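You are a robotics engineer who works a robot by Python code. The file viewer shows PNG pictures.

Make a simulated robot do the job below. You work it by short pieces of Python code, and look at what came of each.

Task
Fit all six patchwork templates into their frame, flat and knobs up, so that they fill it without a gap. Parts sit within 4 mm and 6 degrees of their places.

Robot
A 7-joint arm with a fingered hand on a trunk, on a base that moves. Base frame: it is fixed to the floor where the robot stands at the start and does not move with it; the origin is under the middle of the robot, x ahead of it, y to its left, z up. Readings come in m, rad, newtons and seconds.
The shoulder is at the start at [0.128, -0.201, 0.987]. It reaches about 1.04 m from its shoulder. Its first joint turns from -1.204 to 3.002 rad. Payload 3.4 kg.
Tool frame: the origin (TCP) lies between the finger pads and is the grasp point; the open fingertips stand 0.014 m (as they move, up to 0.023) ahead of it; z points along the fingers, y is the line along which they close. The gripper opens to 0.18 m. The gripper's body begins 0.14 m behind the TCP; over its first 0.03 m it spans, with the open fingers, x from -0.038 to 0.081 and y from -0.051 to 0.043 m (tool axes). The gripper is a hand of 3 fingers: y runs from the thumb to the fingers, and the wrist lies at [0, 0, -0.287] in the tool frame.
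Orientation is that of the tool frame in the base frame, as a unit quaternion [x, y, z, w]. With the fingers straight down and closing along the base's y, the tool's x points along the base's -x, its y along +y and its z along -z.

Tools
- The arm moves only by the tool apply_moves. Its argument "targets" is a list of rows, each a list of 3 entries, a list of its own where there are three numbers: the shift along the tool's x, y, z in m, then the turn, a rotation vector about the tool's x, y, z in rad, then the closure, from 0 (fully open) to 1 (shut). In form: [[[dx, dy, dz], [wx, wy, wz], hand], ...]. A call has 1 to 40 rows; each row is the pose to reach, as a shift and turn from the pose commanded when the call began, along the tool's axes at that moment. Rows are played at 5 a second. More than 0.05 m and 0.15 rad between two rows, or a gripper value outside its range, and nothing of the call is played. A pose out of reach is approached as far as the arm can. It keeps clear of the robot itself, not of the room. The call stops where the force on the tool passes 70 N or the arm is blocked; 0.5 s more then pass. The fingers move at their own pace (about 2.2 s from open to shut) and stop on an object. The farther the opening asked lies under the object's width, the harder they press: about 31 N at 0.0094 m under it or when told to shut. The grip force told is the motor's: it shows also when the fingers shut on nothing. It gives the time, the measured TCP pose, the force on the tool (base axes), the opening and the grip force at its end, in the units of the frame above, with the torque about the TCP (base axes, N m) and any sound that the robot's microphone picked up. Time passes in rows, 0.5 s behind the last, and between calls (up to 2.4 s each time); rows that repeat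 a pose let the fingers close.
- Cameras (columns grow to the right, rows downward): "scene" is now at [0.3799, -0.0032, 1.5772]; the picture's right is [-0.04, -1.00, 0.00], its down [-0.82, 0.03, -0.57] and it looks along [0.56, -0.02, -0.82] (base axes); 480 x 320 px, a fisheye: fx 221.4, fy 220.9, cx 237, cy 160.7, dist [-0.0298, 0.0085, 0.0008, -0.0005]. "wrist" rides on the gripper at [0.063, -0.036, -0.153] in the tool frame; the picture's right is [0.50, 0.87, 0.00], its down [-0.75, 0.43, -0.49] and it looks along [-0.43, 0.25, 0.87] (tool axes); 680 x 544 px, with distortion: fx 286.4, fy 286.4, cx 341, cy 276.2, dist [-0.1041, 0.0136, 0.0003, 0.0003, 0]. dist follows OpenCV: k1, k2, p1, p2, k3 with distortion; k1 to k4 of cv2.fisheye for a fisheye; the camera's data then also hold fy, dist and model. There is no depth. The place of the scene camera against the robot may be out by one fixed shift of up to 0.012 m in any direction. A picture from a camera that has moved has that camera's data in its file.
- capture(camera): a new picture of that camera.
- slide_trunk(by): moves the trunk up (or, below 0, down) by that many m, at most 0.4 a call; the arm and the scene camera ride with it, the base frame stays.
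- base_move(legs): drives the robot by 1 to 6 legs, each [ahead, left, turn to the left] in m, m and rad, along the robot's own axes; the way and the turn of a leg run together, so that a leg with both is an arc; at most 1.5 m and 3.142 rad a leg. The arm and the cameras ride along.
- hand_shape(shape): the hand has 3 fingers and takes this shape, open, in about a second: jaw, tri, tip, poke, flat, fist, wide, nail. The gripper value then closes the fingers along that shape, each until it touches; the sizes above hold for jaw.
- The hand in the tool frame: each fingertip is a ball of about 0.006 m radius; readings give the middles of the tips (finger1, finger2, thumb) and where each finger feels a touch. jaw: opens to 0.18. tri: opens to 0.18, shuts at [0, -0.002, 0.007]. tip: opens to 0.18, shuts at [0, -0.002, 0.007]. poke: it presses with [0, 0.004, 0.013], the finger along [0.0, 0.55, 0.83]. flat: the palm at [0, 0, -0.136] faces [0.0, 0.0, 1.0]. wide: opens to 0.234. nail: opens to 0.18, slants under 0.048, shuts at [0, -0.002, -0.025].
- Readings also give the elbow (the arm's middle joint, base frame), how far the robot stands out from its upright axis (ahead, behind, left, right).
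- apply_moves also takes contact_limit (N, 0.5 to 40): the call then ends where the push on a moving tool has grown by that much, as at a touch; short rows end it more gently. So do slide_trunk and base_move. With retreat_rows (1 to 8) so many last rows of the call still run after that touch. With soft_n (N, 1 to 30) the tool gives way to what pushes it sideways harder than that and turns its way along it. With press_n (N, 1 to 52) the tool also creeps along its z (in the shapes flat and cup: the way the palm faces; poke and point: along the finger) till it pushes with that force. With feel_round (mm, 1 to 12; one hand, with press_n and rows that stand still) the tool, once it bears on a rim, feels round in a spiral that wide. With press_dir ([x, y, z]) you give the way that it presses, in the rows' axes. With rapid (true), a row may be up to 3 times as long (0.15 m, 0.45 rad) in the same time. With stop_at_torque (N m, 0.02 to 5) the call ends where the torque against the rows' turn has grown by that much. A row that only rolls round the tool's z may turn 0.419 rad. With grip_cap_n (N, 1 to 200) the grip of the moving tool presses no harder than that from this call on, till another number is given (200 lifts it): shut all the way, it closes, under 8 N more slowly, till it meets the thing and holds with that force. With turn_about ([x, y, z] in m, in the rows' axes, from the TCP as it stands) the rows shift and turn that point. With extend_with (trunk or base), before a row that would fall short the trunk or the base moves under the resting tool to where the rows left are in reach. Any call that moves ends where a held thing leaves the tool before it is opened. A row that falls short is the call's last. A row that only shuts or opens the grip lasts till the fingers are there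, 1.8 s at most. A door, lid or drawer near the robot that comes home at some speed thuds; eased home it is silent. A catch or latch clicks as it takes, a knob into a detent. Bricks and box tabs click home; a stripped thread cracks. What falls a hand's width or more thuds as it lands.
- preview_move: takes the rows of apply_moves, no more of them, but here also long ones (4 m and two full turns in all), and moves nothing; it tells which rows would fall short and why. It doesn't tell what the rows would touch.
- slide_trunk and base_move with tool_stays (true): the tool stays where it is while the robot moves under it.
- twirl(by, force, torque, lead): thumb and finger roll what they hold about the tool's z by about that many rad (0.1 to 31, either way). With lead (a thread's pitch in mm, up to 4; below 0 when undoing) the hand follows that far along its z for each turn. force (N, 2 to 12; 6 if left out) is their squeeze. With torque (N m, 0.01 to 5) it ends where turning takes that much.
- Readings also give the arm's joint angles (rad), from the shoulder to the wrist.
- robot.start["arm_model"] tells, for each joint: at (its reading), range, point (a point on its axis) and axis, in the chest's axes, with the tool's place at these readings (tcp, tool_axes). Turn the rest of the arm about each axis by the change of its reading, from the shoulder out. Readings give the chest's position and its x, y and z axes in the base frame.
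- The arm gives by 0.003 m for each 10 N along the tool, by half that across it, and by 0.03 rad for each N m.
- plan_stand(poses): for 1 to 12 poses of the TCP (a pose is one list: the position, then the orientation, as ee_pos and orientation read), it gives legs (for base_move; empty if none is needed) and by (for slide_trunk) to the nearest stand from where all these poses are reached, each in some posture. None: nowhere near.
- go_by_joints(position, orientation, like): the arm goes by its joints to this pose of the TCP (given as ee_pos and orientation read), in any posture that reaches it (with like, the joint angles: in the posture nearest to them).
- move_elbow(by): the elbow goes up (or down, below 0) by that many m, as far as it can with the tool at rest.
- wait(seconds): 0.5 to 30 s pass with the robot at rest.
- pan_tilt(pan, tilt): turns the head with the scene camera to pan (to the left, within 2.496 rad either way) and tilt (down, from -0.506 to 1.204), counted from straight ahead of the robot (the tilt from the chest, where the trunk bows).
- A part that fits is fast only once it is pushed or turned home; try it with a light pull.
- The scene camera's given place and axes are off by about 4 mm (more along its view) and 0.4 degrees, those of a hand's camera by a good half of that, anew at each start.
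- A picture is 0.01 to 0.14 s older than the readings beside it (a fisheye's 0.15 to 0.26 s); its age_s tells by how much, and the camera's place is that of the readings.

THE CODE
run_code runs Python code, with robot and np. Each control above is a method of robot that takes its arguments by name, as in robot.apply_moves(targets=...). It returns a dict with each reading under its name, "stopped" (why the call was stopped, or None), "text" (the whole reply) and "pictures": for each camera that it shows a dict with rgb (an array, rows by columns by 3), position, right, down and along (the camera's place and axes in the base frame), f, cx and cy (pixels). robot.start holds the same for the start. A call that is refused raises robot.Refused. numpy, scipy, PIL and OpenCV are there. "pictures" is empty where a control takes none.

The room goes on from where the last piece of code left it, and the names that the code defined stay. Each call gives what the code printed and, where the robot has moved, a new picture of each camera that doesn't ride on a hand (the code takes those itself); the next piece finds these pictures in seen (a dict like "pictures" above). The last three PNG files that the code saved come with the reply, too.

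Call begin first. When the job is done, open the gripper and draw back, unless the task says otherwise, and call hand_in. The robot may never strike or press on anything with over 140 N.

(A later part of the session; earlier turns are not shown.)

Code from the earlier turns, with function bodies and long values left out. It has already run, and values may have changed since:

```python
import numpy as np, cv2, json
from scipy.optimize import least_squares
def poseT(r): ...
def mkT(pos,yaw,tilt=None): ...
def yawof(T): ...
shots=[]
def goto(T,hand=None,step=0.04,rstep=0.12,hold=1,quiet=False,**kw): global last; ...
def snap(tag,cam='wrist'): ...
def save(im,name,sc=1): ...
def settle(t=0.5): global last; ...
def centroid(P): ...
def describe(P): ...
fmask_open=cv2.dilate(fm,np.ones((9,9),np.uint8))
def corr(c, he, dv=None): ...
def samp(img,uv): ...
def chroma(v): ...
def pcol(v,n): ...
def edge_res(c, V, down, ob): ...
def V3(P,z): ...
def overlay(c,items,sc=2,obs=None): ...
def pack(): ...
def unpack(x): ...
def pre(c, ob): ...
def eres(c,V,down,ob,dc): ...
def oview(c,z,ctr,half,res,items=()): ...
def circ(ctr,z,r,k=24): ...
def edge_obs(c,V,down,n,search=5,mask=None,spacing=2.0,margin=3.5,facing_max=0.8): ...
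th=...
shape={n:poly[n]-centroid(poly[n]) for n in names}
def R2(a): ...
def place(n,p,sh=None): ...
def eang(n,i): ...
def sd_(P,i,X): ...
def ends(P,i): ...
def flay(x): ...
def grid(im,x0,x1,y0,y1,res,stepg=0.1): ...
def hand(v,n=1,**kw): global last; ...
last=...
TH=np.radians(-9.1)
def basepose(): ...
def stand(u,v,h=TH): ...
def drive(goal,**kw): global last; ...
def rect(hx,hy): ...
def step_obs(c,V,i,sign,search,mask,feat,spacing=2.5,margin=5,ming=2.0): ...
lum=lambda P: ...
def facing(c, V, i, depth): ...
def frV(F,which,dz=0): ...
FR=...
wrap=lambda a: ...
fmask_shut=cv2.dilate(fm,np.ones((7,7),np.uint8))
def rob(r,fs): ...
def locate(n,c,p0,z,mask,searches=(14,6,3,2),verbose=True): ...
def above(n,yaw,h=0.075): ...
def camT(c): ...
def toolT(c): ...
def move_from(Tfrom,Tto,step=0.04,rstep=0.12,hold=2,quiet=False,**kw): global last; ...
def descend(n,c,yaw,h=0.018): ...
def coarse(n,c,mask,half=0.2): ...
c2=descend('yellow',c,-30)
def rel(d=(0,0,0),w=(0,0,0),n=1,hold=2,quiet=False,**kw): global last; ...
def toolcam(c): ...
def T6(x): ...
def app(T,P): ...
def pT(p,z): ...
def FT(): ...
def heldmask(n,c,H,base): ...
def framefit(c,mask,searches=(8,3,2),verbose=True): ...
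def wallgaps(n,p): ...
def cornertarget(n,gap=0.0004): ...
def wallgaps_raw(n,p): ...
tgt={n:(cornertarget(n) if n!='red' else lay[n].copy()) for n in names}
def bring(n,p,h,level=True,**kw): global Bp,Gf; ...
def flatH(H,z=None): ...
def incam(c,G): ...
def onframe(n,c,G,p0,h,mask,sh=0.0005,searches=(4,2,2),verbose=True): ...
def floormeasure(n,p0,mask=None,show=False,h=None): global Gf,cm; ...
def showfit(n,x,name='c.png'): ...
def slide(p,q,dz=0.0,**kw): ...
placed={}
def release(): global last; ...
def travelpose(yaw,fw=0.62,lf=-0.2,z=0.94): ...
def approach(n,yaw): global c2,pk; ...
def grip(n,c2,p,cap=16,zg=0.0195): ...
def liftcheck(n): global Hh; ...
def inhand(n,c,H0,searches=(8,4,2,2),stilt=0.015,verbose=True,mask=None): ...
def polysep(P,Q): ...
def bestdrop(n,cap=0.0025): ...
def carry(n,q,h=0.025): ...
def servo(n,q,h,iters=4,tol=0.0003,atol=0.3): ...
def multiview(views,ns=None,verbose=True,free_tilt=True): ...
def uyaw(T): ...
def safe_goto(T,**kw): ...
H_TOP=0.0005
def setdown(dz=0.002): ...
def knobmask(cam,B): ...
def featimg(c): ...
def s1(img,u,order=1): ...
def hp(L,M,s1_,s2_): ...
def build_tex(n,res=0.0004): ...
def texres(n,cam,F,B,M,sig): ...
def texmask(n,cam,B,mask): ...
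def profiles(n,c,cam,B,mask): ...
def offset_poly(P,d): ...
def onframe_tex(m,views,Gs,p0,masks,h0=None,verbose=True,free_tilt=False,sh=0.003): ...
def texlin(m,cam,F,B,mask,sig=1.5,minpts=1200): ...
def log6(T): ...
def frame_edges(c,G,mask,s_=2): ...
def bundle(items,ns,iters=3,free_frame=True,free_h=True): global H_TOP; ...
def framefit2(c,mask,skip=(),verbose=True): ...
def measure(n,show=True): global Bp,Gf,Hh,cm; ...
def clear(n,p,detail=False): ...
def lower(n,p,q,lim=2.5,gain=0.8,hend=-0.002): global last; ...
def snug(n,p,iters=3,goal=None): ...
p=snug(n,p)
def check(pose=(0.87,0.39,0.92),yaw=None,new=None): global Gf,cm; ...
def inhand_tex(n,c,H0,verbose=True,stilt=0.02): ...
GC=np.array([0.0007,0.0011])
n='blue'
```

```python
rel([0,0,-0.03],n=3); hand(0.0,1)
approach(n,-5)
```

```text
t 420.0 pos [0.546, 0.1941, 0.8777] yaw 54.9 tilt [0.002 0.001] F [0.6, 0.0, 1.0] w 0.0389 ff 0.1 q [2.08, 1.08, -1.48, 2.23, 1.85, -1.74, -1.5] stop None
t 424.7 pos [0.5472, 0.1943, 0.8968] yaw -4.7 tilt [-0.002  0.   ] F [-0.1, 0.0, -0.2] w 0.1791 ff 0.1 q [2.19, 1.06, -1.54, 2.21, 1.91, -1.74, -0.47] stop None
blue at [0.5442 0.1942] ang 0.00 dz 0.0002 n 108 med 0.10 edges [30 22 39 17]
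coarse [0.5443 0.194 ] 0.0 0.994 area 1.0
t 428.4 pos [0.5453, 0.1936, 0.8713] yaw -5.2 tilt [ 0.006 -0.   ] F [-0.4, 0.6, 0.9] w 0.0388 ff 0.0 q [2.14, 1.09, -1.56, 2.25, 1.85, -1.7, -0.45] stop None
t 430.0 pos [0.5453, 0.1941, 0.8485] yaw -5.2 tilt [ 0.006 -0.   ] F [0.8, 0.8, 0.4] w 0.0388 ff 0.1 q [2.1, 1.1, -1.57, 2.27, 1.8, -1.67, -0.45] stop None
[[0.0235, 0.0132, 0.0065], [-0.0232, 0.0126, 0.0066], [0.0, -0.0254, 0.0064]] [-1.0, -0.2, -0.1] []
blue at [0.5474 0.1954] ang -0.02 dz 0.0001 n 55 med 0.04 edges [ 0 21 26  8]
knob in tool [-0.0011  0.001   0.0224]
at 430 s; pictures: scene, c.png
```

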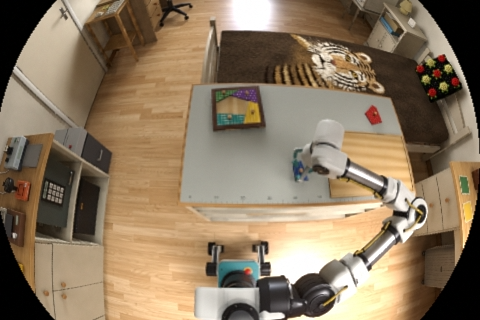

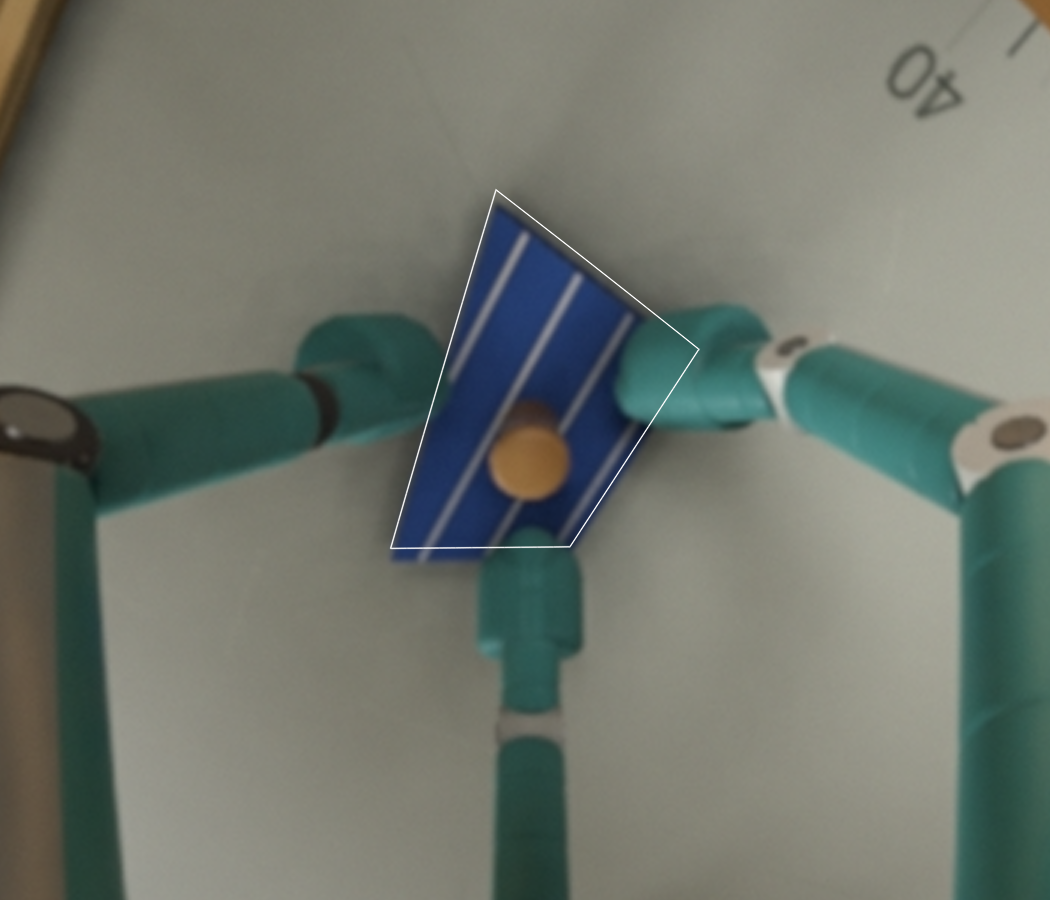

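```python
Hh=grip(n,c2,pk); liftcheck(n); Hh=inhand_tex(n,shots[-1],Hh)
save(overlay(toolcam(shots[-1]),[(app(Hh,V3(shape[n],0)),(255,255,255))],3)[300:1200,500:1550],'c.png')
```

```text
t 434.2 pos [0.5477, 0.1946, 0.8457] yaw -5.2 tilt [ 0.006 -0.   ] F [0.3, -0.6, -0.1] w 0.009 ff 16.6 q [2.09, 1.09, -1.58, 2.27, 1.79, -1.66, -0.45] stop None
[[0.006, 0.004, 0.0068], [-0.0063, 0.004, 0.0065], [-0.0001, -0.0062, 0.0059]]
in hand [ 0.    0.89 17.53] ang 174.39 tilt deg [0.61 0.29] [(1, 1, 28, -0.47), (2, 0, 36, 0.03), (3, 0, 8, -0.01)]
t 436.0 pos [0.5465, 0.1943, 0.8755] yaw -5.2 tilt [0.004 0.002] F [0.2, -0.2, -0.7] w 0.0091 ff 16.1 q [2.13, 1.08, -1.55, 2.24, 1.85, -1.7, -0.46] stop None
t 437.2 pos [0.546, 0.1938, 0.916] yaw -5.3 tilt [ 0.004 -0.   ] F [-0.2, 0.4, -0.5] w 0.009 ff 16.3 q [2.18, 1.06, -1.49, 2.2, 1.92, -1.77, -0.46] stop None
in hand [-0.    1.03 17.6 ] ang 175.12 tilt deg [0.47 0.32] [(1, 1, 28, -0.98), (2, 0, 36, 0.01), (3, 0, 11, -0.08)]
tex hand [ 0.17  1.27 17.2 ] ang 175.23 tilt deg [-0.02  0.91] pts 4239 rms 0.18 [(2, 37, 0.45), (3, 10, -0.02)]
at 438 s; pictures: scene, c.png
```

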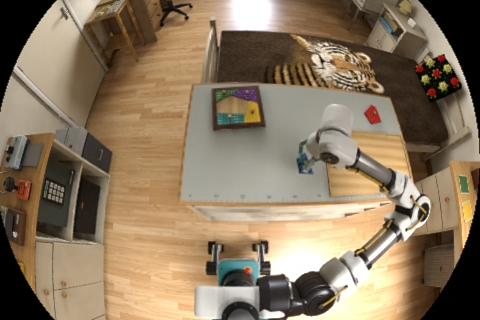

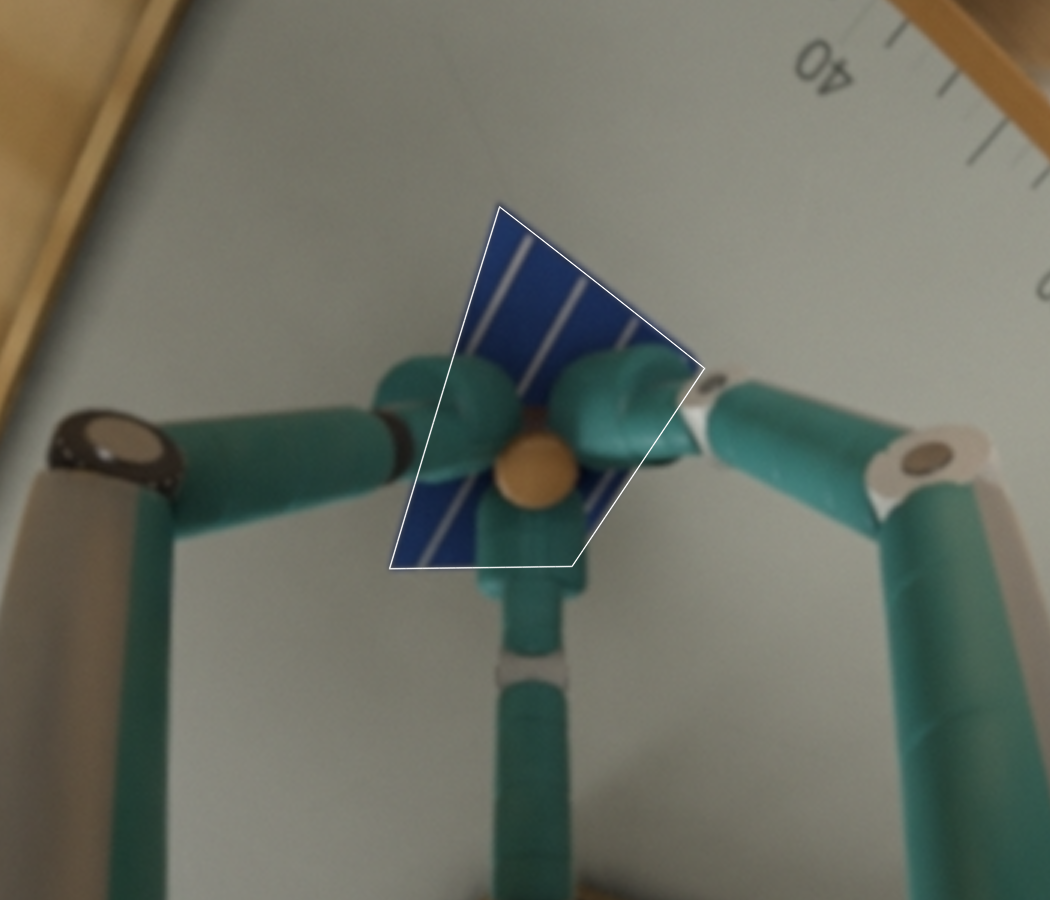

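```python
GC=np.array([0.0003,0.0011])
xs=np.arange(-0.002,0.002,0.00005)
best=max(xs,key=lambda d:min(clear(n,tgt[n]+[d,0,0],True)[k] for k in('teal','green'))); tgt[n]=tgt[n]+[best,0,0]; print(best,clear(n,tgt[n],True))
safe_goto(travelpose(-6,0.56,-0.2,z=0.93))
drive(stand(0.0,0.68,basepose()[2])); drive(stand(0.07,0.68,basepose()[2]))
q=bestdrop(n,0.0025); carry(n,q); p=measure(n)
p=servo(n,q,0.0095,tol=0.0007,atol=0.5,iters=3)
```

```text
9.999999999999636e-05 {'+y': 0.1, 'teal': 1.68, 'green': 1.65}
t 439.0 pos [0.5869, 0.23, 0.9286] yaw -6.0 tilt [0.    0.002] F [-0.1, 0.1, -0.9] w 0.009 ff 16.2 q [2.21, 0.91, -1.51, 2.08, 1.94, -1.76, -0.42] stop None
t 441.3 pos [0.6289, 0.3768, 0.9269] yaw -6.2 tilt [0.001 0.01 ] F [0.3, -0.5, 0.1] w 0.0089 ff 16.3 q [2.21, 0.91, -1.51, 2.08, 1.94, -1.76, -0.41] stop None
base [ 0.1055  0.6705 -0.151 ] u,v [-0.002  0.679]
t 443.3 pos [0.6994, 0.375, 0.9298] yaw -6.1 tilt [ 0.004 -0.   ] F [1.2, 0.2, 0.0] w 0.0096 ff 16.4 q [2.21, 0.92, -1.51, 2.08, 1.94, -1.76, -0.42] stop None
base [ 0.1797  0.659  -0.155 ] u,v [0.073 0.679]
drop at [ 0.42 -2.53] {'+y': 2.63, 'teal': 2.5, 'green': 2.5}
yaw -6.052337212072934
t 445.6 pos [0.8862, 0.4495, 0.9177] yaw -6.0 tilt [0.    0.002] F [-0.5, -0.4, -0.6] w 0.0093 ff 15.9 q [2.1, 0.42, -1.55, 1.38, 1.78, -1.74, -0.64] stop None
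t 446.8 pos [0.8844, 0.4538, 0.8785] yaw -6.1 tilt [0.    0.002] F [0.0, -0.3, -0.5] w 0.0091 ff 16.4 q [2.06, 0.44, -1.58, 1.44, 1.75, -1.68, -0.62] stop None
tex hand [ 0.41  0.66 16.43] ang 174.87 tilt deg [0.34 0.31] pts 4368 rms 0.22 [(2, 32, 0.17), (3, 9, 0.14)]
frame2: shift [-0.89  0.51  0.17 -0.1  -0.07 -0.06] tex {'yellow': np.float64(0.22), 'purple': np.float64(0.12), 'teal': np.float64(0.18), 'green': np.float64(0.2)} edge med 0.09
piece in frame: off target mm/deg [-0.52 -1.82  0.31] top over rim 26.18 tilt [-0.3   0.16] walls {2: [1.78, 2.08]} F [-0.29, -0.1, -0.07]
tex hand [ 0.76  0.5  16.45] ang 175.53 tilt deg [0.31 0.42] pts 4405 rms 0.25 [(2, 33, 0.4), (3, 8, 0.28)]
frame2: shift [ 0.15  0.01 -0.91 -0.01 -0.05  0.02] tex {'yellow': np.float64(0.25), 'purple': np.float64(0.14), 'teal': np.float64(0.21), 'green': np.float64(0.2)} edge med 0.08
piece in frame: off target mm/deg [-0.21 -2.36 -0.35] top over rim 10.18 tilt [-0.29  0.26] walls {2: [2.62, 2.28]} F [0.18, -0.27, -0.14]
  -> err [-0.64  0.17 -0.35] {'+y': 2.28, 'teal': 1.91, 'green': 2.98}
at 450 s; pictures: scene, c.png
```

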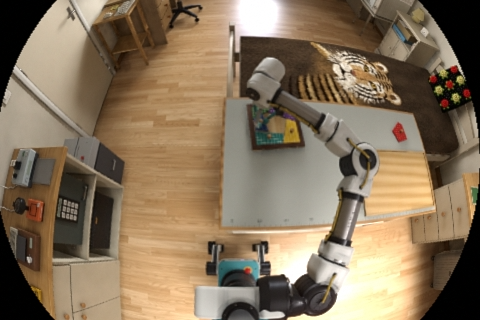

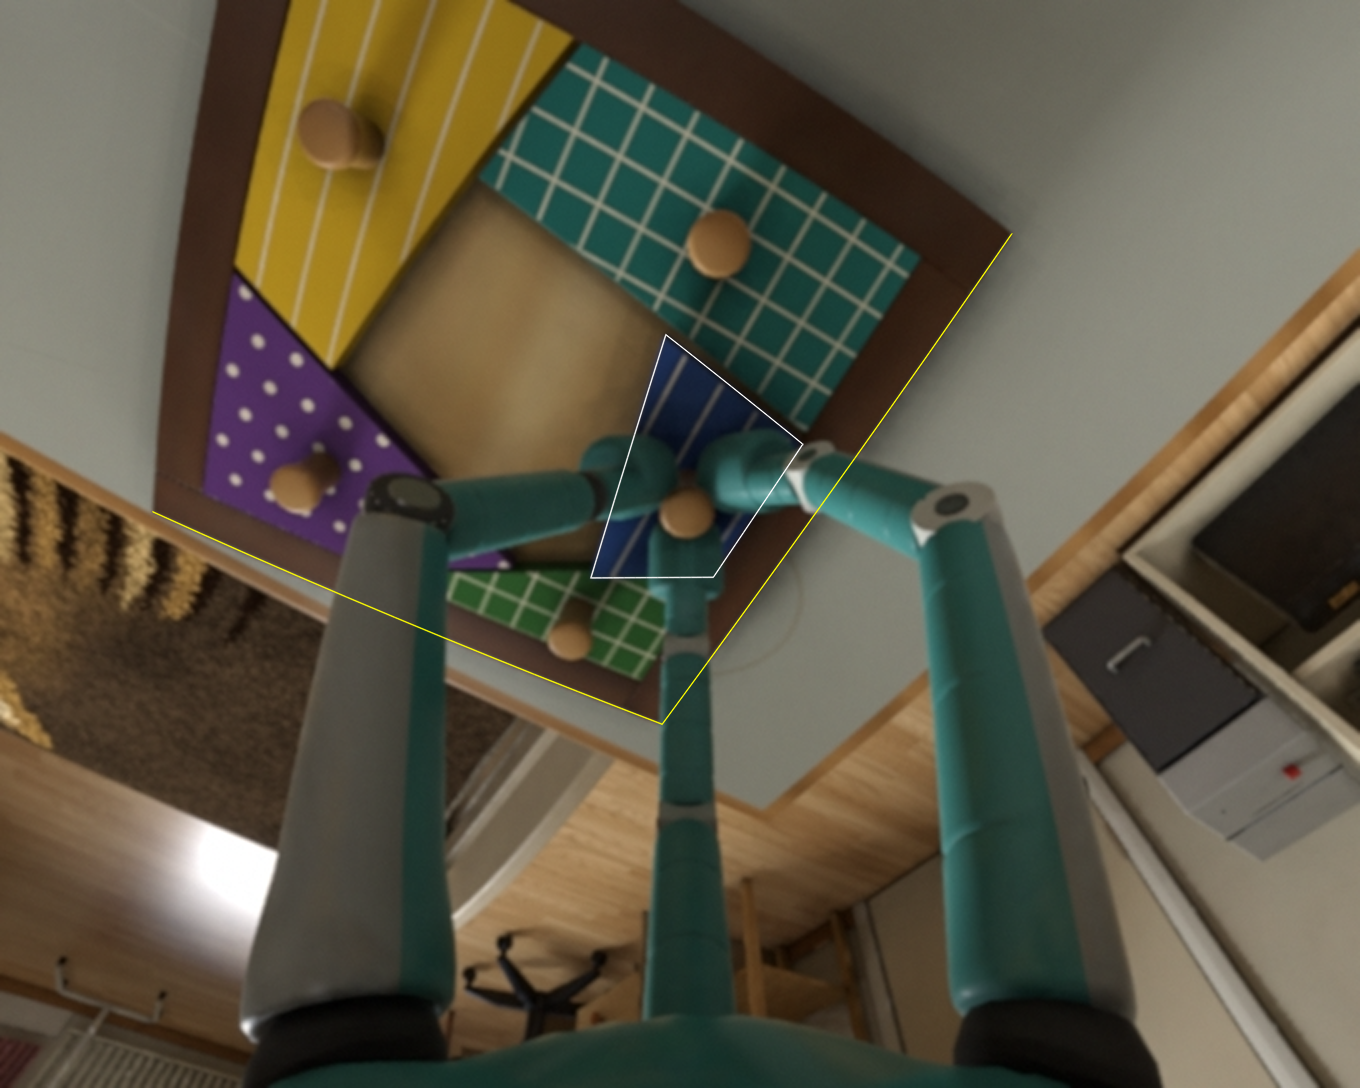

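```python
p=lower(n,p,q)
if Bp[2,3]<0.0022: p=snug(n,p)
```

```text
t 454.0 pos [0.8843, 0.4535, 0.8531] yaw -6.1 tilt [0.    0.002] F [0.4, 0.6, 0.9] w 0.0092 ff 16.2 q [2.02, 0.44, -1.59, 1.45, 1.72, -1.65, -0.61] stop stopped in row 18: the force on the tool changed by as much as was asked; the commanded pose now lies on the row's line, as far along as the tool got
tex hand [ 0.59  0.74 16.45] ang 174.53 tilt deg [0.46 0.19] pts 4378 rms 0.27 [(2, 38, 0.33), (3, 9, 0.1)]
frame2: shift [ 0.81 -0.32  1.35 -0.16 -0.12 -0.01] tex {'yellow': np.float64(0.27), 'purple': np.float64(0.14), 'teal': np.float64(0.22), 'green': np.float64(0.18)} edge med 0.09
piece in frame: off target mm/deg [ 0.37 -2.31  0.65] top over rim 0.84 tilt [-0.44  0.08] walls {2: [2.12, 2.74]} F [-0.17, -0.67, 1.51]
{'+y': 2.12, 'teal': 2.19, 'green': 2.06}
t 456.4 pos [0.886, 0.4549, 0.8544] yaw -6.0 tilt [0.    0.002] F [0.9, -0.2, 1.0] w 0.0092 ff 15.5 q [2.02, 0.44, -1.59, 1.45, 1.72, -1.65, -0.61] stop None
tex hand [ 0.31  0.78 16.05] ang 174.80 tilt deg [1.15 0.46] pts 4365 rms 0.26 [(0, 3, -0.36), (2, 32, 0.16), (3, 8, 0.41)]
frame2: shift [ 0.67  0.52 -0.27 -0.06 -0.07 -0.02] tex {'yellow': np.float64(0.27), 'purple': np.float64(0.14), 'teal': np.float64(0.22), 'green': np.float64(0.18)} edge med 0.07
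piece in frame: off target mm/deg [ 0.1  -0.42  0.39] top over rim 1.29 tilt [-1.13  0.37] walls {2: [0.35, 0.73]} F [0.4, -0.5, 0.6]
{'+y': 0.35, 'teal': 1.71, 'green': 1.54}
t 458.2 pos [0.886, 0.4549, 0.8544] yaw -6.1 tilt [0.    0.002] F [1.2, -1.1, 1.3] w 0.0093 ff 15.9 q [2.02, 0.44, -1.59, 1.45, 1.72, -1.65, -0.61] stop None
tex hand [ 0.36  0.82 16.05] ang 174.77 tilt deg [1.05 0.46] pts 4348 rms 0.27 [(0, 3, -0.47), (2, 29, 0.14), (3, 8, 0.44)]
frame2: shift [ 0.67  0.53 -0.26 -0.06 -0.08 -0.02] tex {'yellow': np.float64(0.27), 'purple': np.float64(0.14), 'teal': np.float64(0.23), 'green': np.float64(0.18)} edge med 0.08
piece in frame: off target mm/deg [ 0.06 -0.4   0.42] top over rim 1.28 tilt [-1.02  0.36] walls {2: [0.31, 0.71]} F [0.38, 0.19, 0.9]
{'+y': 0.31, 'teal': 1.66, 'green': 1.54}
t 460.0 pos [0.8845, 0.4546, 0.8537] yaw -6.1 tilt [0.    0.002] F [-1.2, -0.7, 1.2] w 0.009 ff 16.3 q [2.02, 0.44, -1.59, 1.45, 1.72, -1.65, -0.61] stop None
tex hand [ 0.49  0.63 16.5 ] ang 175.49 tilt deg [0.65 0.36] pts 4372 rms 0.25 [(2, 35, 0.19), (3, 9, 0.33)]
frame2: shift [ 0.73 -1.29 -0.25 -0.14 -0.01  0.11] tex {'yellow': np.float64(0.27), 'purple': np.float64(0.14), 'teal': np.float64(0.23), 'green': np.float64(0.17)} edge med 0.10
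piece in frame: off target mm/deg [-0.02  0.1  -0.32] top over rim 0.87 tilt [-0.61  0.26] walls {2: [0.15, -0.16]} F [-0.74, -1.82, 1.18]
{'+y': -0.16, 'teal': 1.73, 'green': 1.64}
at 460 s; pictures: scene, c.png
```

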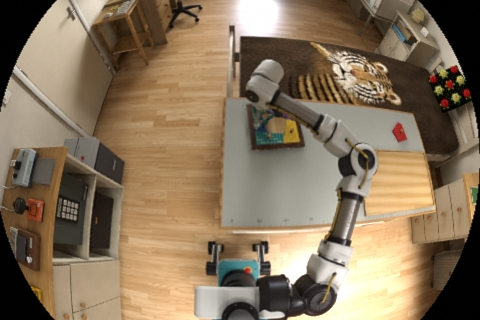

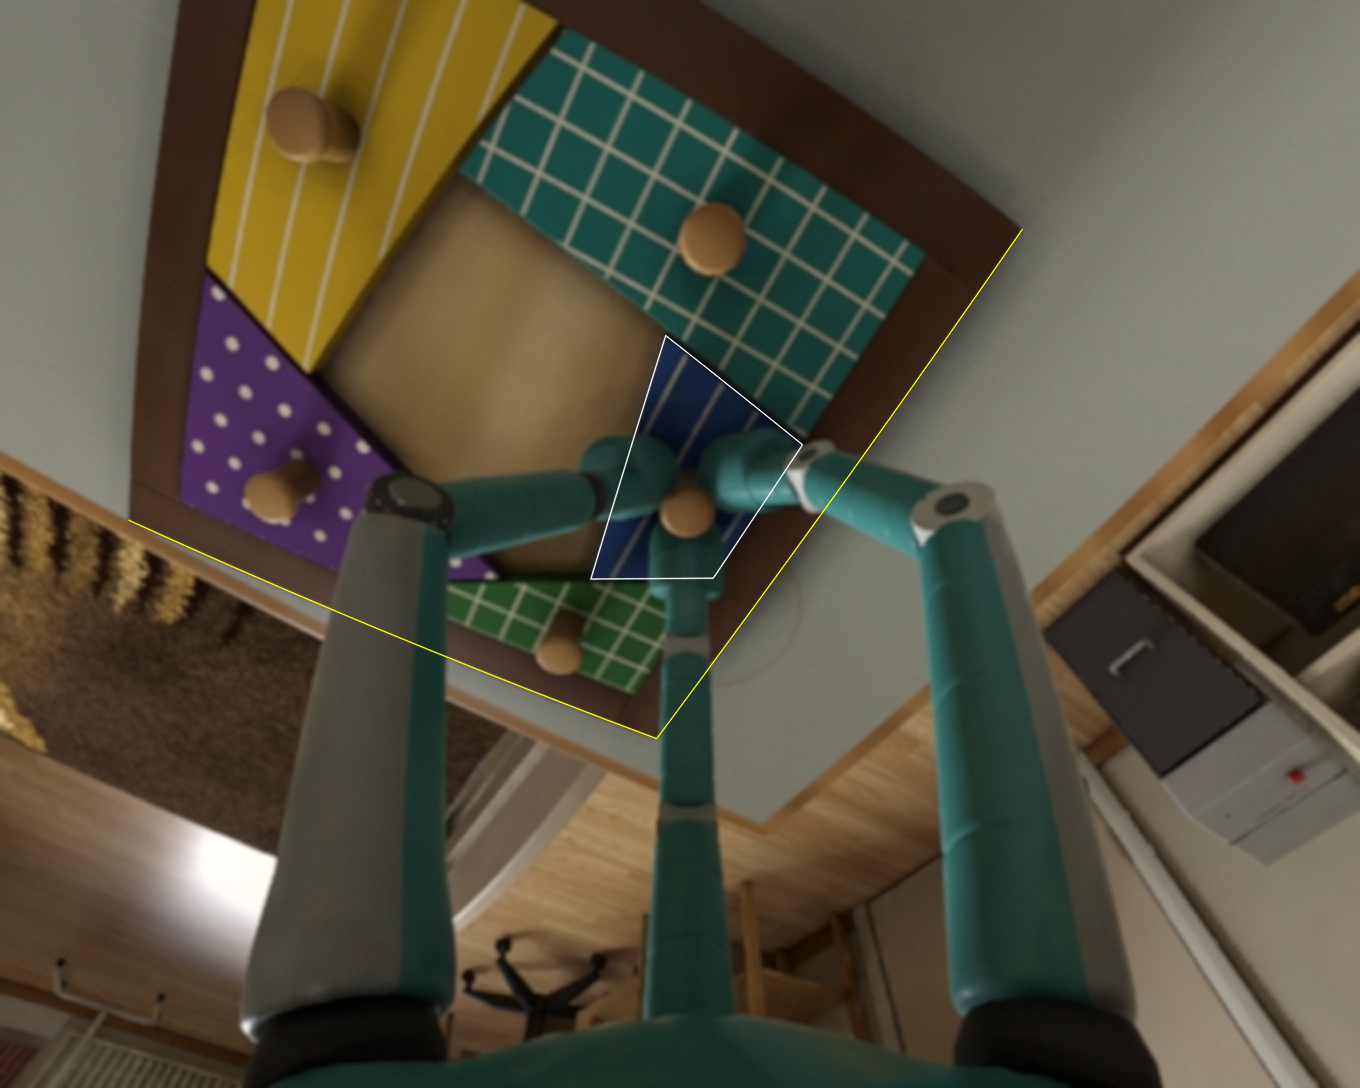

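```python
placed[n]=p; release(); check(pose=(0.91,0.42,0.92),yaw=-6,new=n)
x=onframe('blue',cm,Gf,placed['blue'],H_TOP,fmask_open,sh=0.0001)
print(clear('blue',x[:3],True),clear('blue',placed['blue'],True))
```

```text
t 462.6 pos [0.8847, 0.4551, 0.8534] yaw -6.1 tilt [0.    0.002] F [-0.1, -0.7, -1.0] w 0.0372 ff 0.1 q [2.02, 0.44, -1.59, 1.45, 1.72, -1.65, -0.61] stop None
t 464.4 pos [0.8851, 0.4551, 0.8835] yaw -6.1 tilt [0.    0.002] F [-0.5, -0.1, 0.0] w 0.0376 ff 0.2 q [2.05, 0.43, -1.56, 1.42, 1.74, -1.7, -0.62] stop None
frame2: shift [-1.32 -0.01  0.66 -0.17  0.04 -0.02] tex {'yellow': np.float64(0.17), 'purple': np.float64(0.11), 'teal': np.float64(0.12), 'green': np.float64(0.23)} edge med 0.11
yellow off layout [-1.06 -1.22  0.08] h 0.90 tilt [-0. -0.] walls {0: [-0.08, -0.07], 3: [0.25, 0.31]} views 1 rms 0.17
    moved [0.05 0.02 0.02]
purple off layout [ 1.24 -0.76 -0.06] h 0.91 tilt [-0. -0.] walls {0: [0.34, 0.52], 1: [0.33, 0.2]} views 1 rms 0.10
    moved [0.06 0.01 0.01]
teal off layout [-1.02  0.62 -0.01] h 0.90 tilt [0. 0.] walls {2: [0.57, 0.64], 3: [0.47, 0.53]} views 1 rms 0.12
    moved [-0.04  0.    0.03]
green off layout [1.18 0.97 0.12] h 0.89 tilt [0. 0.] walls {1: [-0.1, 0.4], 2: [0.24, 0.11]} views 1 rms 0.22
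    moved [ 0.03 -0.07  0.04]
blue off layout [ 0.51  1.18 -0.13] h 0.92 tilt [-0. -0.] walls {2: [0.08, -0.17]} views 1 rms 0.16
    moved [0.43 0.04 0.06]
blue off [ 1.02 -0.17  0.13] h 0.91 walls {2: [0.21, 0.33]} [(0, 0, 16, -0.11), (2, 1, 51, -0.36), (3, 0, 9, 0.07)]
{'+y': 0.21, 'teal': 2.67, 'green': 0.76} {'+y': -0.17, 'teal': 2.15, 'green': 1.25}
at 468 s; pictures: scene, c.png
```

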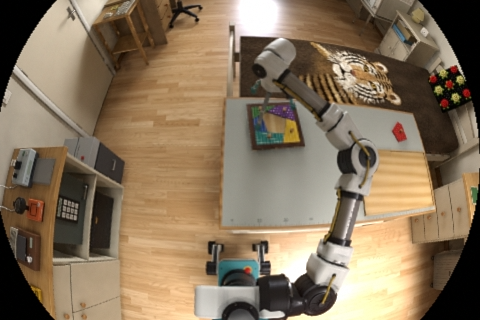

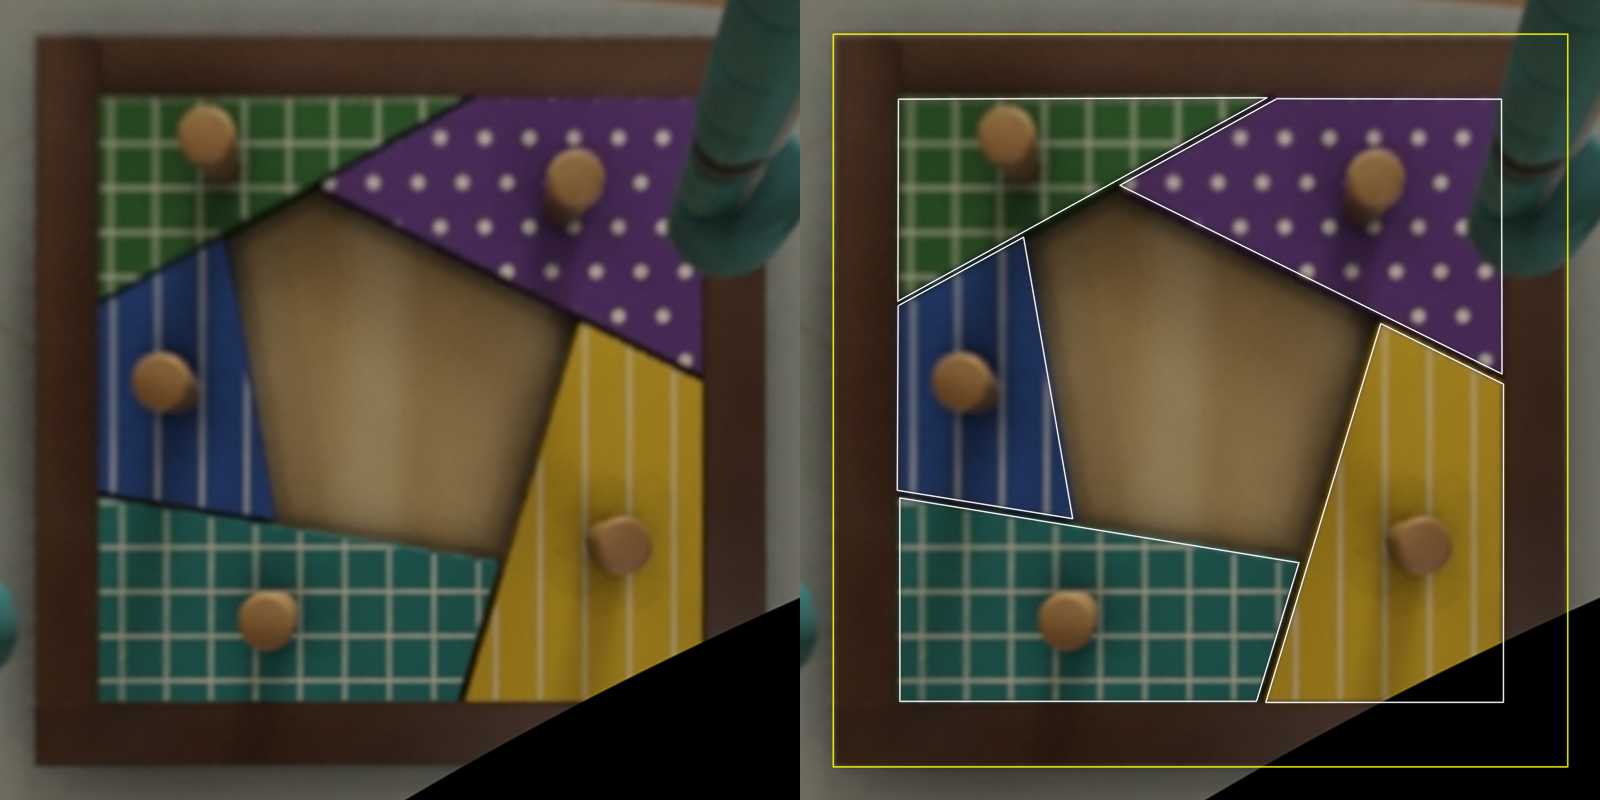

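```python
n='red'
safe_goto(travelpose(-70,0.6,-0.2))
drive(stand(0.04,0.07,basepose()[2])); drive(stand(0.065,0.07,basepose()[2]))
approach(n,-75)
```

```text
t 470.3 pos [0.7408, 0.3675, 0.9424] yaw -70.0 tilt [ 0.002 -0.004] F [0.9, 1.0, -0.6] w 0.18 ff 0.2 q [2.22, 0.83, -1.57, 1.92, 1.91, -1.75, 0.61] stop None
t 473.9 pos [0.6181, -0.2202, 0.9435] yaw -69.3 tilt [ 0.001 -0.013] F [0.3, 1.0, -0.4] w 0.18 ff 0.1 q [2.22, 0.83, -1.57, 1.92, 1.91, -1.75, 0.61] stop None
base [ 0.0503  0.0599 -0.149 ] u,v [0.04  0.067]
t 475.7 pos [0.6415, -0.2279, 0.9423] yaw -69.5 tilt [ 0.004 -0.005] F [-0.2, -0.5, 0.3] w 0.18 ff 0.1 q [2.22, 0.84, -1.57, 1.92, 1.91, -1.75, 0.61] stop None
base [ 0.0752  0.0587 -0.147 ] u,v [0.065 0.07 ]
t 478.0 pos [0.7628, -0.2876, 0.8955] yaw -74.7 tilt [-0.002 -0.003] F [0.2, 1.6, 0.3] w 0.18 ff 0.0 q [2.11, 0.67, -1.63, 1.44, 1.77, -1.71, 0.37] stop None
red at [ 0.7651 -0.2888] ang -0.14 dz -0.0005 n 153 med 0.16 edges [33 36 37  9 38]
coarse [ 0.7648 -0.2888] 0.0 0.992 area 1.01
t 481.6 pos [0.7636, -0.2898, 0.8717] yaw -74.7 tilt [-0.002 -0.003] F [0.9, -0.7, -0.1] w 0.0386 ff 0.0 q [2.08, 0.67, -1.65, 1.45, 1.75, -1.67, 0.36] stop None
t 483.1 pos [0.7665, -0.2911, 0.8486] yaw -74.7 tilt [-0.002 -0.003] F [0.3, -0.1, 0.2] w 0.0386 ff 0.1 q [2.04, 0.68, -1.66, 1.46, 1.72, -1.64, 0.37] stop None
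[[0.0225, 0.0126, 0.0071], [-0.0233, 0.0134, 0.0078], [0.0001, -0.0259, 0.0067]] [-0.1, -0.4, 0.5] []
red at [ 0.7646 -0.2885] ang -0.29 dz -0.0002 n 120 med 0.18 edges [44 33 14  5 24]
knob in tool [ 0.0009 -0.0005  0.0214]
at 484 s; pictures: scene, c.png
```

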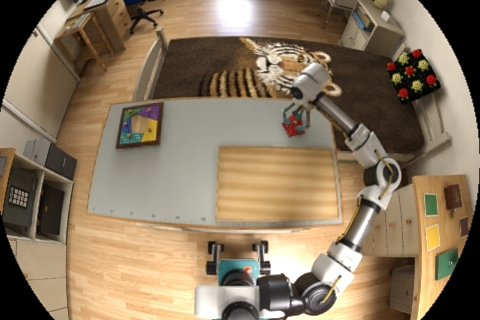

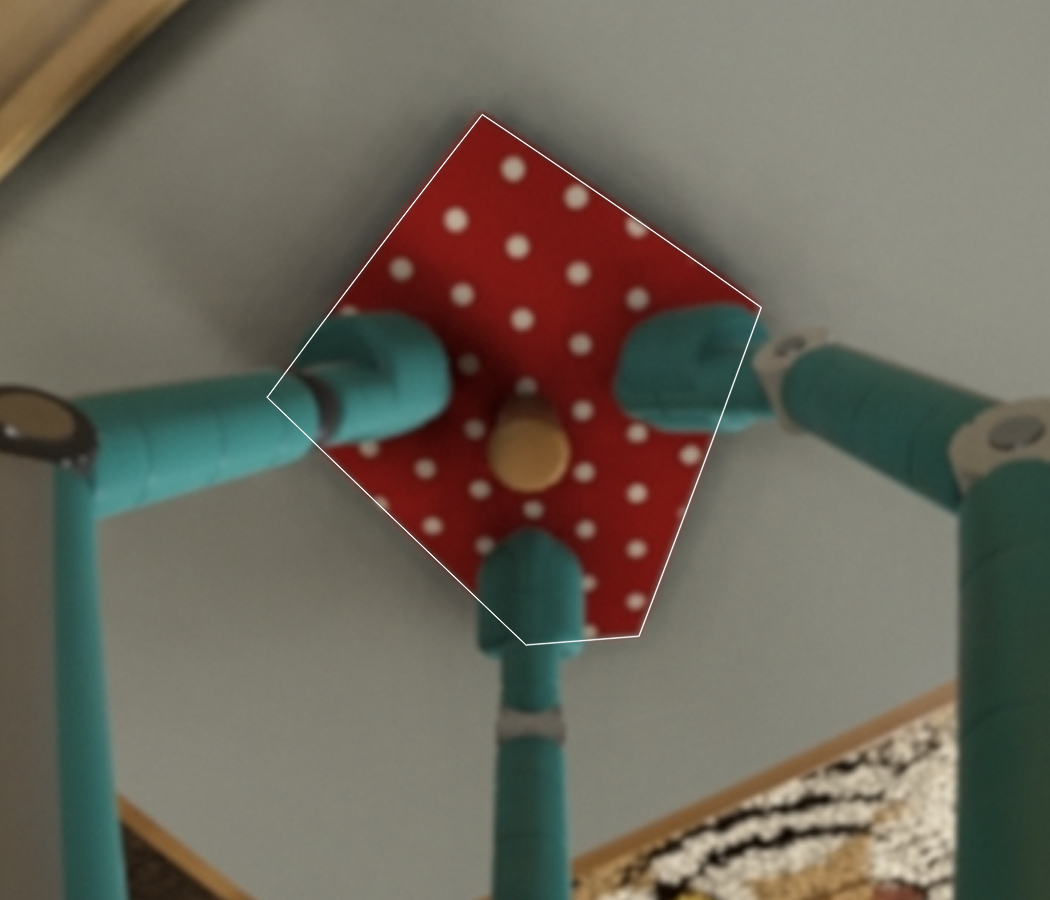

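```python
GC=np.array([0.0005,0.001])
Hh=grip(n,c2,pk); liftcheck(n); Hh=inhand_tex(n,shots[-1],Hh)
save(overlay(toolcam(shots[-1]),[(app(Hh,V3(shape[n],0)),(255,255,255))],3)[300:1200,500:1550],'c.png')
```

```text
t 487.4 pos [0.7656, -0.2897, 0.8476] yaw -74.7 tilt [-0.002 -0.003] F [-0.5, 0.1, -0.7] w 0.0094 ff 11.7 q [2.04, 0.69, -1.66, 1.48, 1.72, -1.64, 0.37] stop None
[[0.0063, 0.0032, 0.0065], [-0.006, 0.0048, 0.0065], [-0.0004, -0.0039, 0.006]]
in hand [ 0.69  2.24 19.15] ang 104.51 tilt deg [0.79 1.04] [(0, 0, 58, 0.15), (1, 0, 62, -0.09), (2, 0, 18, 0.32), (3, 0, 7, -0.03), (4, 0, 37, -0.04)]
t 488.9 pos [0.7644, -0.2905, 0.8764] yaw -74.7 tilt [-0.002 -0.003] F [0.8, 0.8, -1.4] w 0.0093 ff 11.3 q [2.09, 0.67, -1.66, 1.45, 1.76, -1.68, 0.36] stop None
t 490.7 pos [0.7644, -0.2911, 0.9183] yaw -74.7 tilt [-0.002 -0.003] F [-0.5, -0.1, -0.3] w 0.009 ff 11.7 q [2.13, 0.66, -1.62, 1.41, 1.78, -1.74, 0.35] stop None
in hand [ 0.88  2.01 19.52] ang 103.20 tilt deg [0.64 2.07] [(0, 0, 58, 0.07), (1, 0, 62, -0.14), (2, 0, 18, 0.35), (3, 0, 8, -0.03), (4, 0, 36, -0.12)]
tex hand [ 0.38  2.19 18.56] ang 103.17 tilt deg [-0.05  2.77] pts 17238 rms 0.15 [(1, 61, 0.33), (2, 18, -0.58), (3, 8, -0.47), (4, 35, -0.22)]
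at 491 s; pictures: scene, c.png
```

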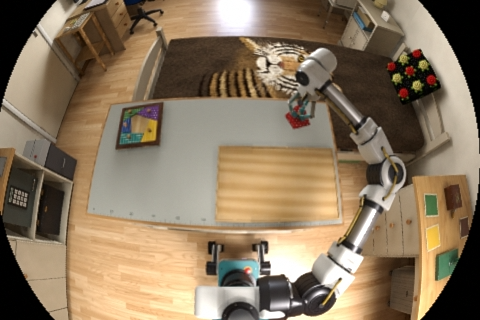

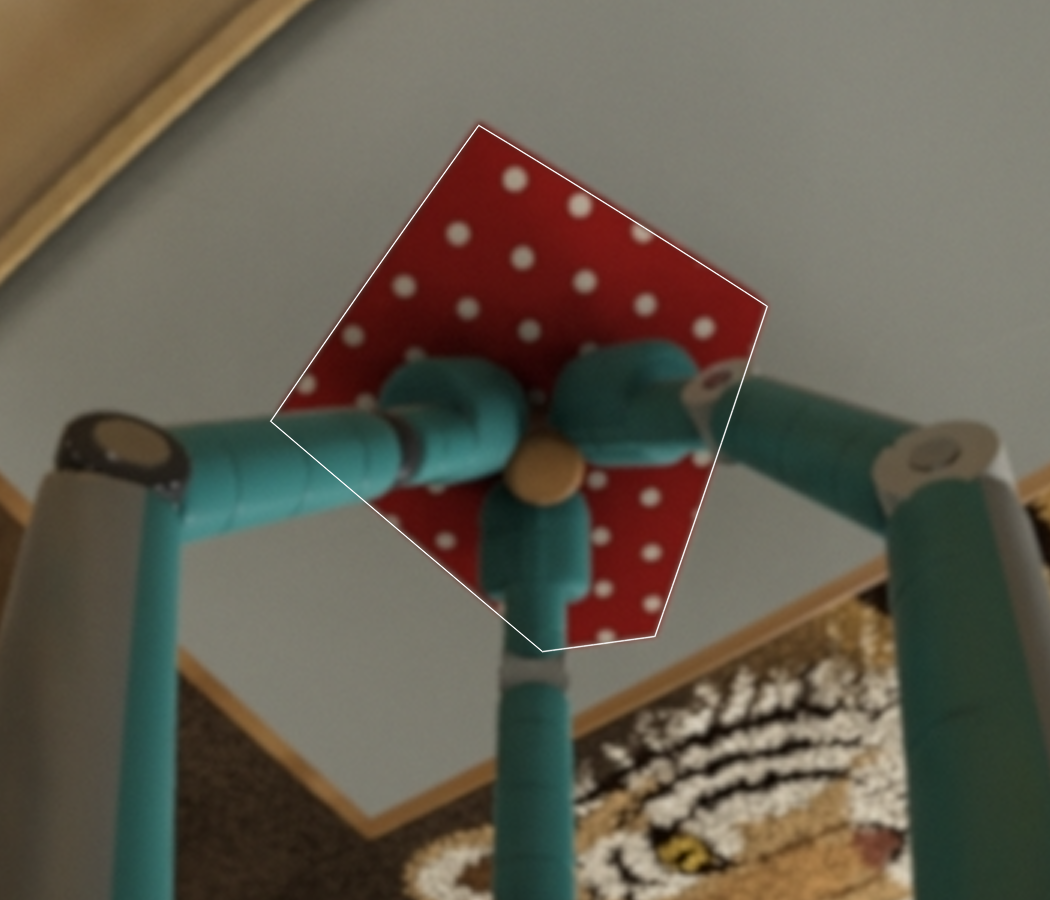

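```python
GC=np.array([0.0005,0.002])
safe_goto(travelpose(-20,0.6,-0.2,z=0.93),rstep=0.1)
settle(); Hh=inhand_tex(n,snap('t'),Hh)
drive(stand(0.02,0.66,TH)); drive(stand(0.068,0.66,basepose()[2]))
settle(); Hh=inhand_tex(n,snap('t'),Hh)
q=bestdrop(n,0.004); tgt[n]=q.copy(); carry(n,q,0.03); p=measure(n)
```

```text
t 493.8 pos [0.6391, -0.2258, 0.9288] yaw -20.5 tilt [0.002 0.002] F [-0.4, 0.1, -0.7] w 0.0092 ff 11.8 q [2.15, 0.85, -1.51, 1.95, 1.88, -1.77, -0.22] stop None
tex hand [ 0.45  2.26 18.47] ang 103.10 tilt deg [-0.75  2.67] pts 17201 rms 0.14 [(1, 60, 0.4), (2, 17, -0.63), (3, 7, -0.36), (4, 34, -0.14)]
t 498.6 pos [0.6894, 0.3624, 0.9281] yaw -20.6 tilt [0.003 0.008] F [-0.7, 1.0, -0.9] w 0.0072 ff 11.5 q [2.15, 0.85, -1.51, 1.95, 1.88, -1.77, -0.23] stop None
base [ 0.128   0.6519 -0.155 ] u,v [0.023 0.664]
t 500.4 pos [0.7344, 0.3562, 0.9284] yaw -20.5 tilt [0.003 0.004] F [0.1, 0.8, 0.5] w 0.0067 ff 11.1 q [2.15, 0.85, -1.51, 1.95, 1.88, -1.77, -0.22] stop None
base [ 0.1758  0.6441 -0.155 ] u,v [0.072 0.664]
tex hand [ 0.71  2.73 18.95] ang 102.55 tilt deg [-1.39  0.81] pts 17403 rms 0.14 [(1, 57, 0.12), (2, 15, -0.59), (3, 9, -0.44), (4, 34, 0.23)]
drop at [ 0.27 -0.21] {'yellow': 2.02, 'purple': 2.02, 'teal': 2.31, 'green': 2.11, 'blue': 2.02}
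yaw -13.861765196028452
t 503.0 pos [0.8843, 0.3915, 0.9206] yaw -14.1 tilt [ 0.001 -0.006] F [-0.3, 0.2, -0.4] w 0.008 ff 11.6 q [2.07, 0.47, -1.52, 1.35, 1.74, -1.77, -0.57] stop None
t 504.4 pos [0.8834, 0.3898, 0.8846] yaw -13.7 tilt [0.002 0.004] F [0.4, 0.1, -0.5] w 0.0071 ff 10.8 q [2.03, 0.5, -1.55, 1.39, 1.72, -1.71, -0.58] stop None
tex hand [ 0.7   2.64 18.82] ang 102.69 tilt deg [-1.48  1.63] pts 17316 rms 0.15 [(1, 58, 0.14), (2, 10, -0.17), (3, 8, 0.04), (4, 25, 0.41)]
frame2: shift [-0.3   0.08 -0.35 -0.1  -0.02  0.02] tex {'yellow': np.float64(0.22), 'purple': np.float64(0.11), 'teal': np.float64(0.14), 'green': np.float64(0.26), 'blue': np.float64(0.18)} edge med 0.10
piece in frame: off target mm/deg [-1.17  0.9   0.04] top over rim 29.87 tilt [1.72 1.04] walls {} F [-0.04, -0.37, -0.23]
at 505 s; pictures: scene, c.png
```

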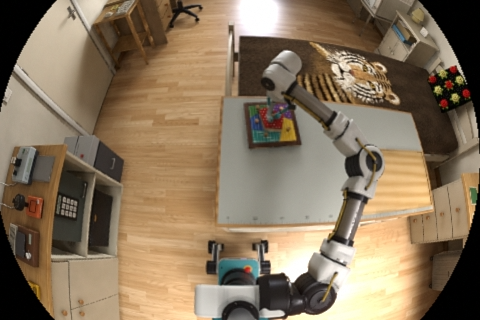

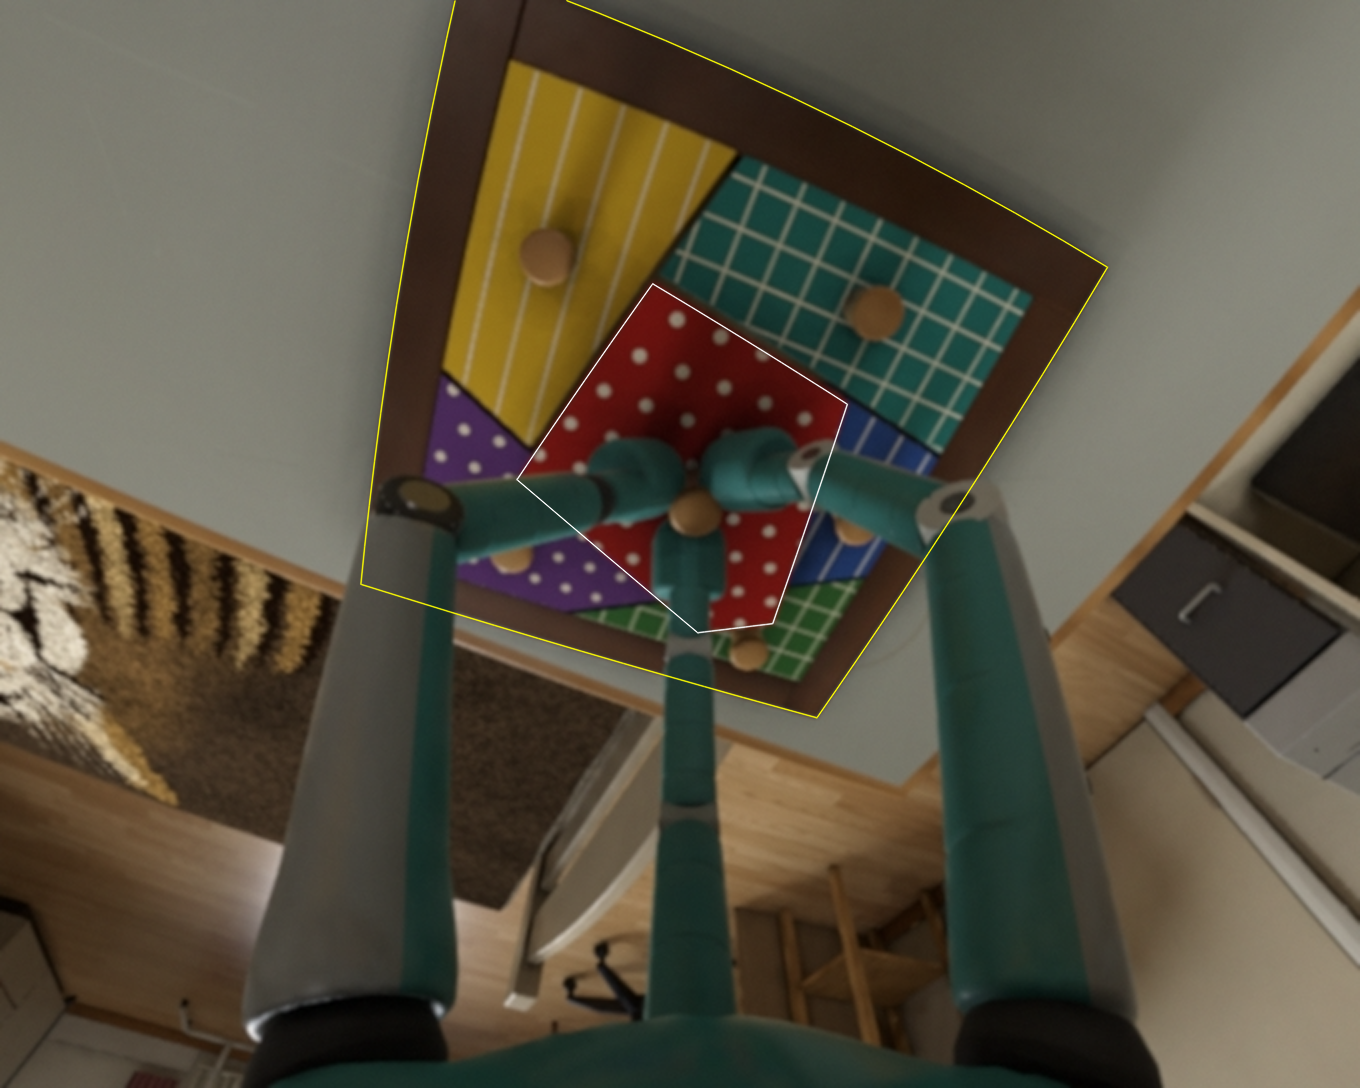

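```python
bring(n,q,0.013,level=True,step=0.004,contact_limit=3); p=measure(n); print(clear(n,p,True))
p=servo(n,q,0.0105,tol=0.0006,atol=0.5,iters=3)
```

```text
t 507.0 pos [0.8844, 0.3886, 0.8686] yaw -13.6 tilt [0.028 0.017] F [-0.4, 0.4, 0.2] w 0.0079 ff 11.2 q [2.0, 0.53, -1.55, 1.44, 1.69, -1.66, -0.56] stop None
tex hand [ 0.8   2.43 18.54] ang 102.53 tilt deg [-1.05  2.49] pts 17345 rms 0.16 [(1, 52, 0.16), (2, 12, -0.22), (3, 6, 0.28), (4, 32, 0.43)]
frame2: shift [ 0.11 -0.77  0.19 -0.17 -0.03 -0.03] tex {'yellow': np.float64(0.29), 'purple': np.float64(0.11), 'teal': np.float64(0.18), 'green': np.float64(0.26), 'blue': np.float64(0.15)} edge med 0.11
piece in frame: off target mm/deg [ 0.46 -1.18  0.21] top over rim 13.56 tilt [-0.09  0.99] walls {} F [0.07, -0.16, -0.57]
{'yellow': 1.01, 'purple': 0.94, 'teal': 2.91, 'green': 2.25, 'blue': 3.07}
tex hand [ 0.8   2.37 18.52] ang 102.54 tilt deg [-1.03  2.81] pts 17319 rms 0.16 [(1, 58, 0.23), (2, 12, -0.2), (3, 7, 0.5), (4, 31, 0.5)]
frame2: shift [ 1.14  0.62 -0.01 -0.05 -0.01  0.01] tex {'yellow': np.float64(0.29), 'purple': np.float64(0.12), 'teal': np.float64(0.18), 'green': np.float64(0.26), 'blue': np.float64(0.17)} edge med 0.10
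piece in frame: off target mm/deg [-0.13  0.21  0.2 ] top over rim 10.43 tilt [-0.06  1.32] walls {} F [0.03, 0.31, -0.42]
  -> err [-0.13  0.21  0.2 ] {'yellow': 2.17, 'purple': 2.08, 'teal': 2.12, 'green': 2.1, 'blue': 1.61}
at 509 s; pictures: scene, c.png
```

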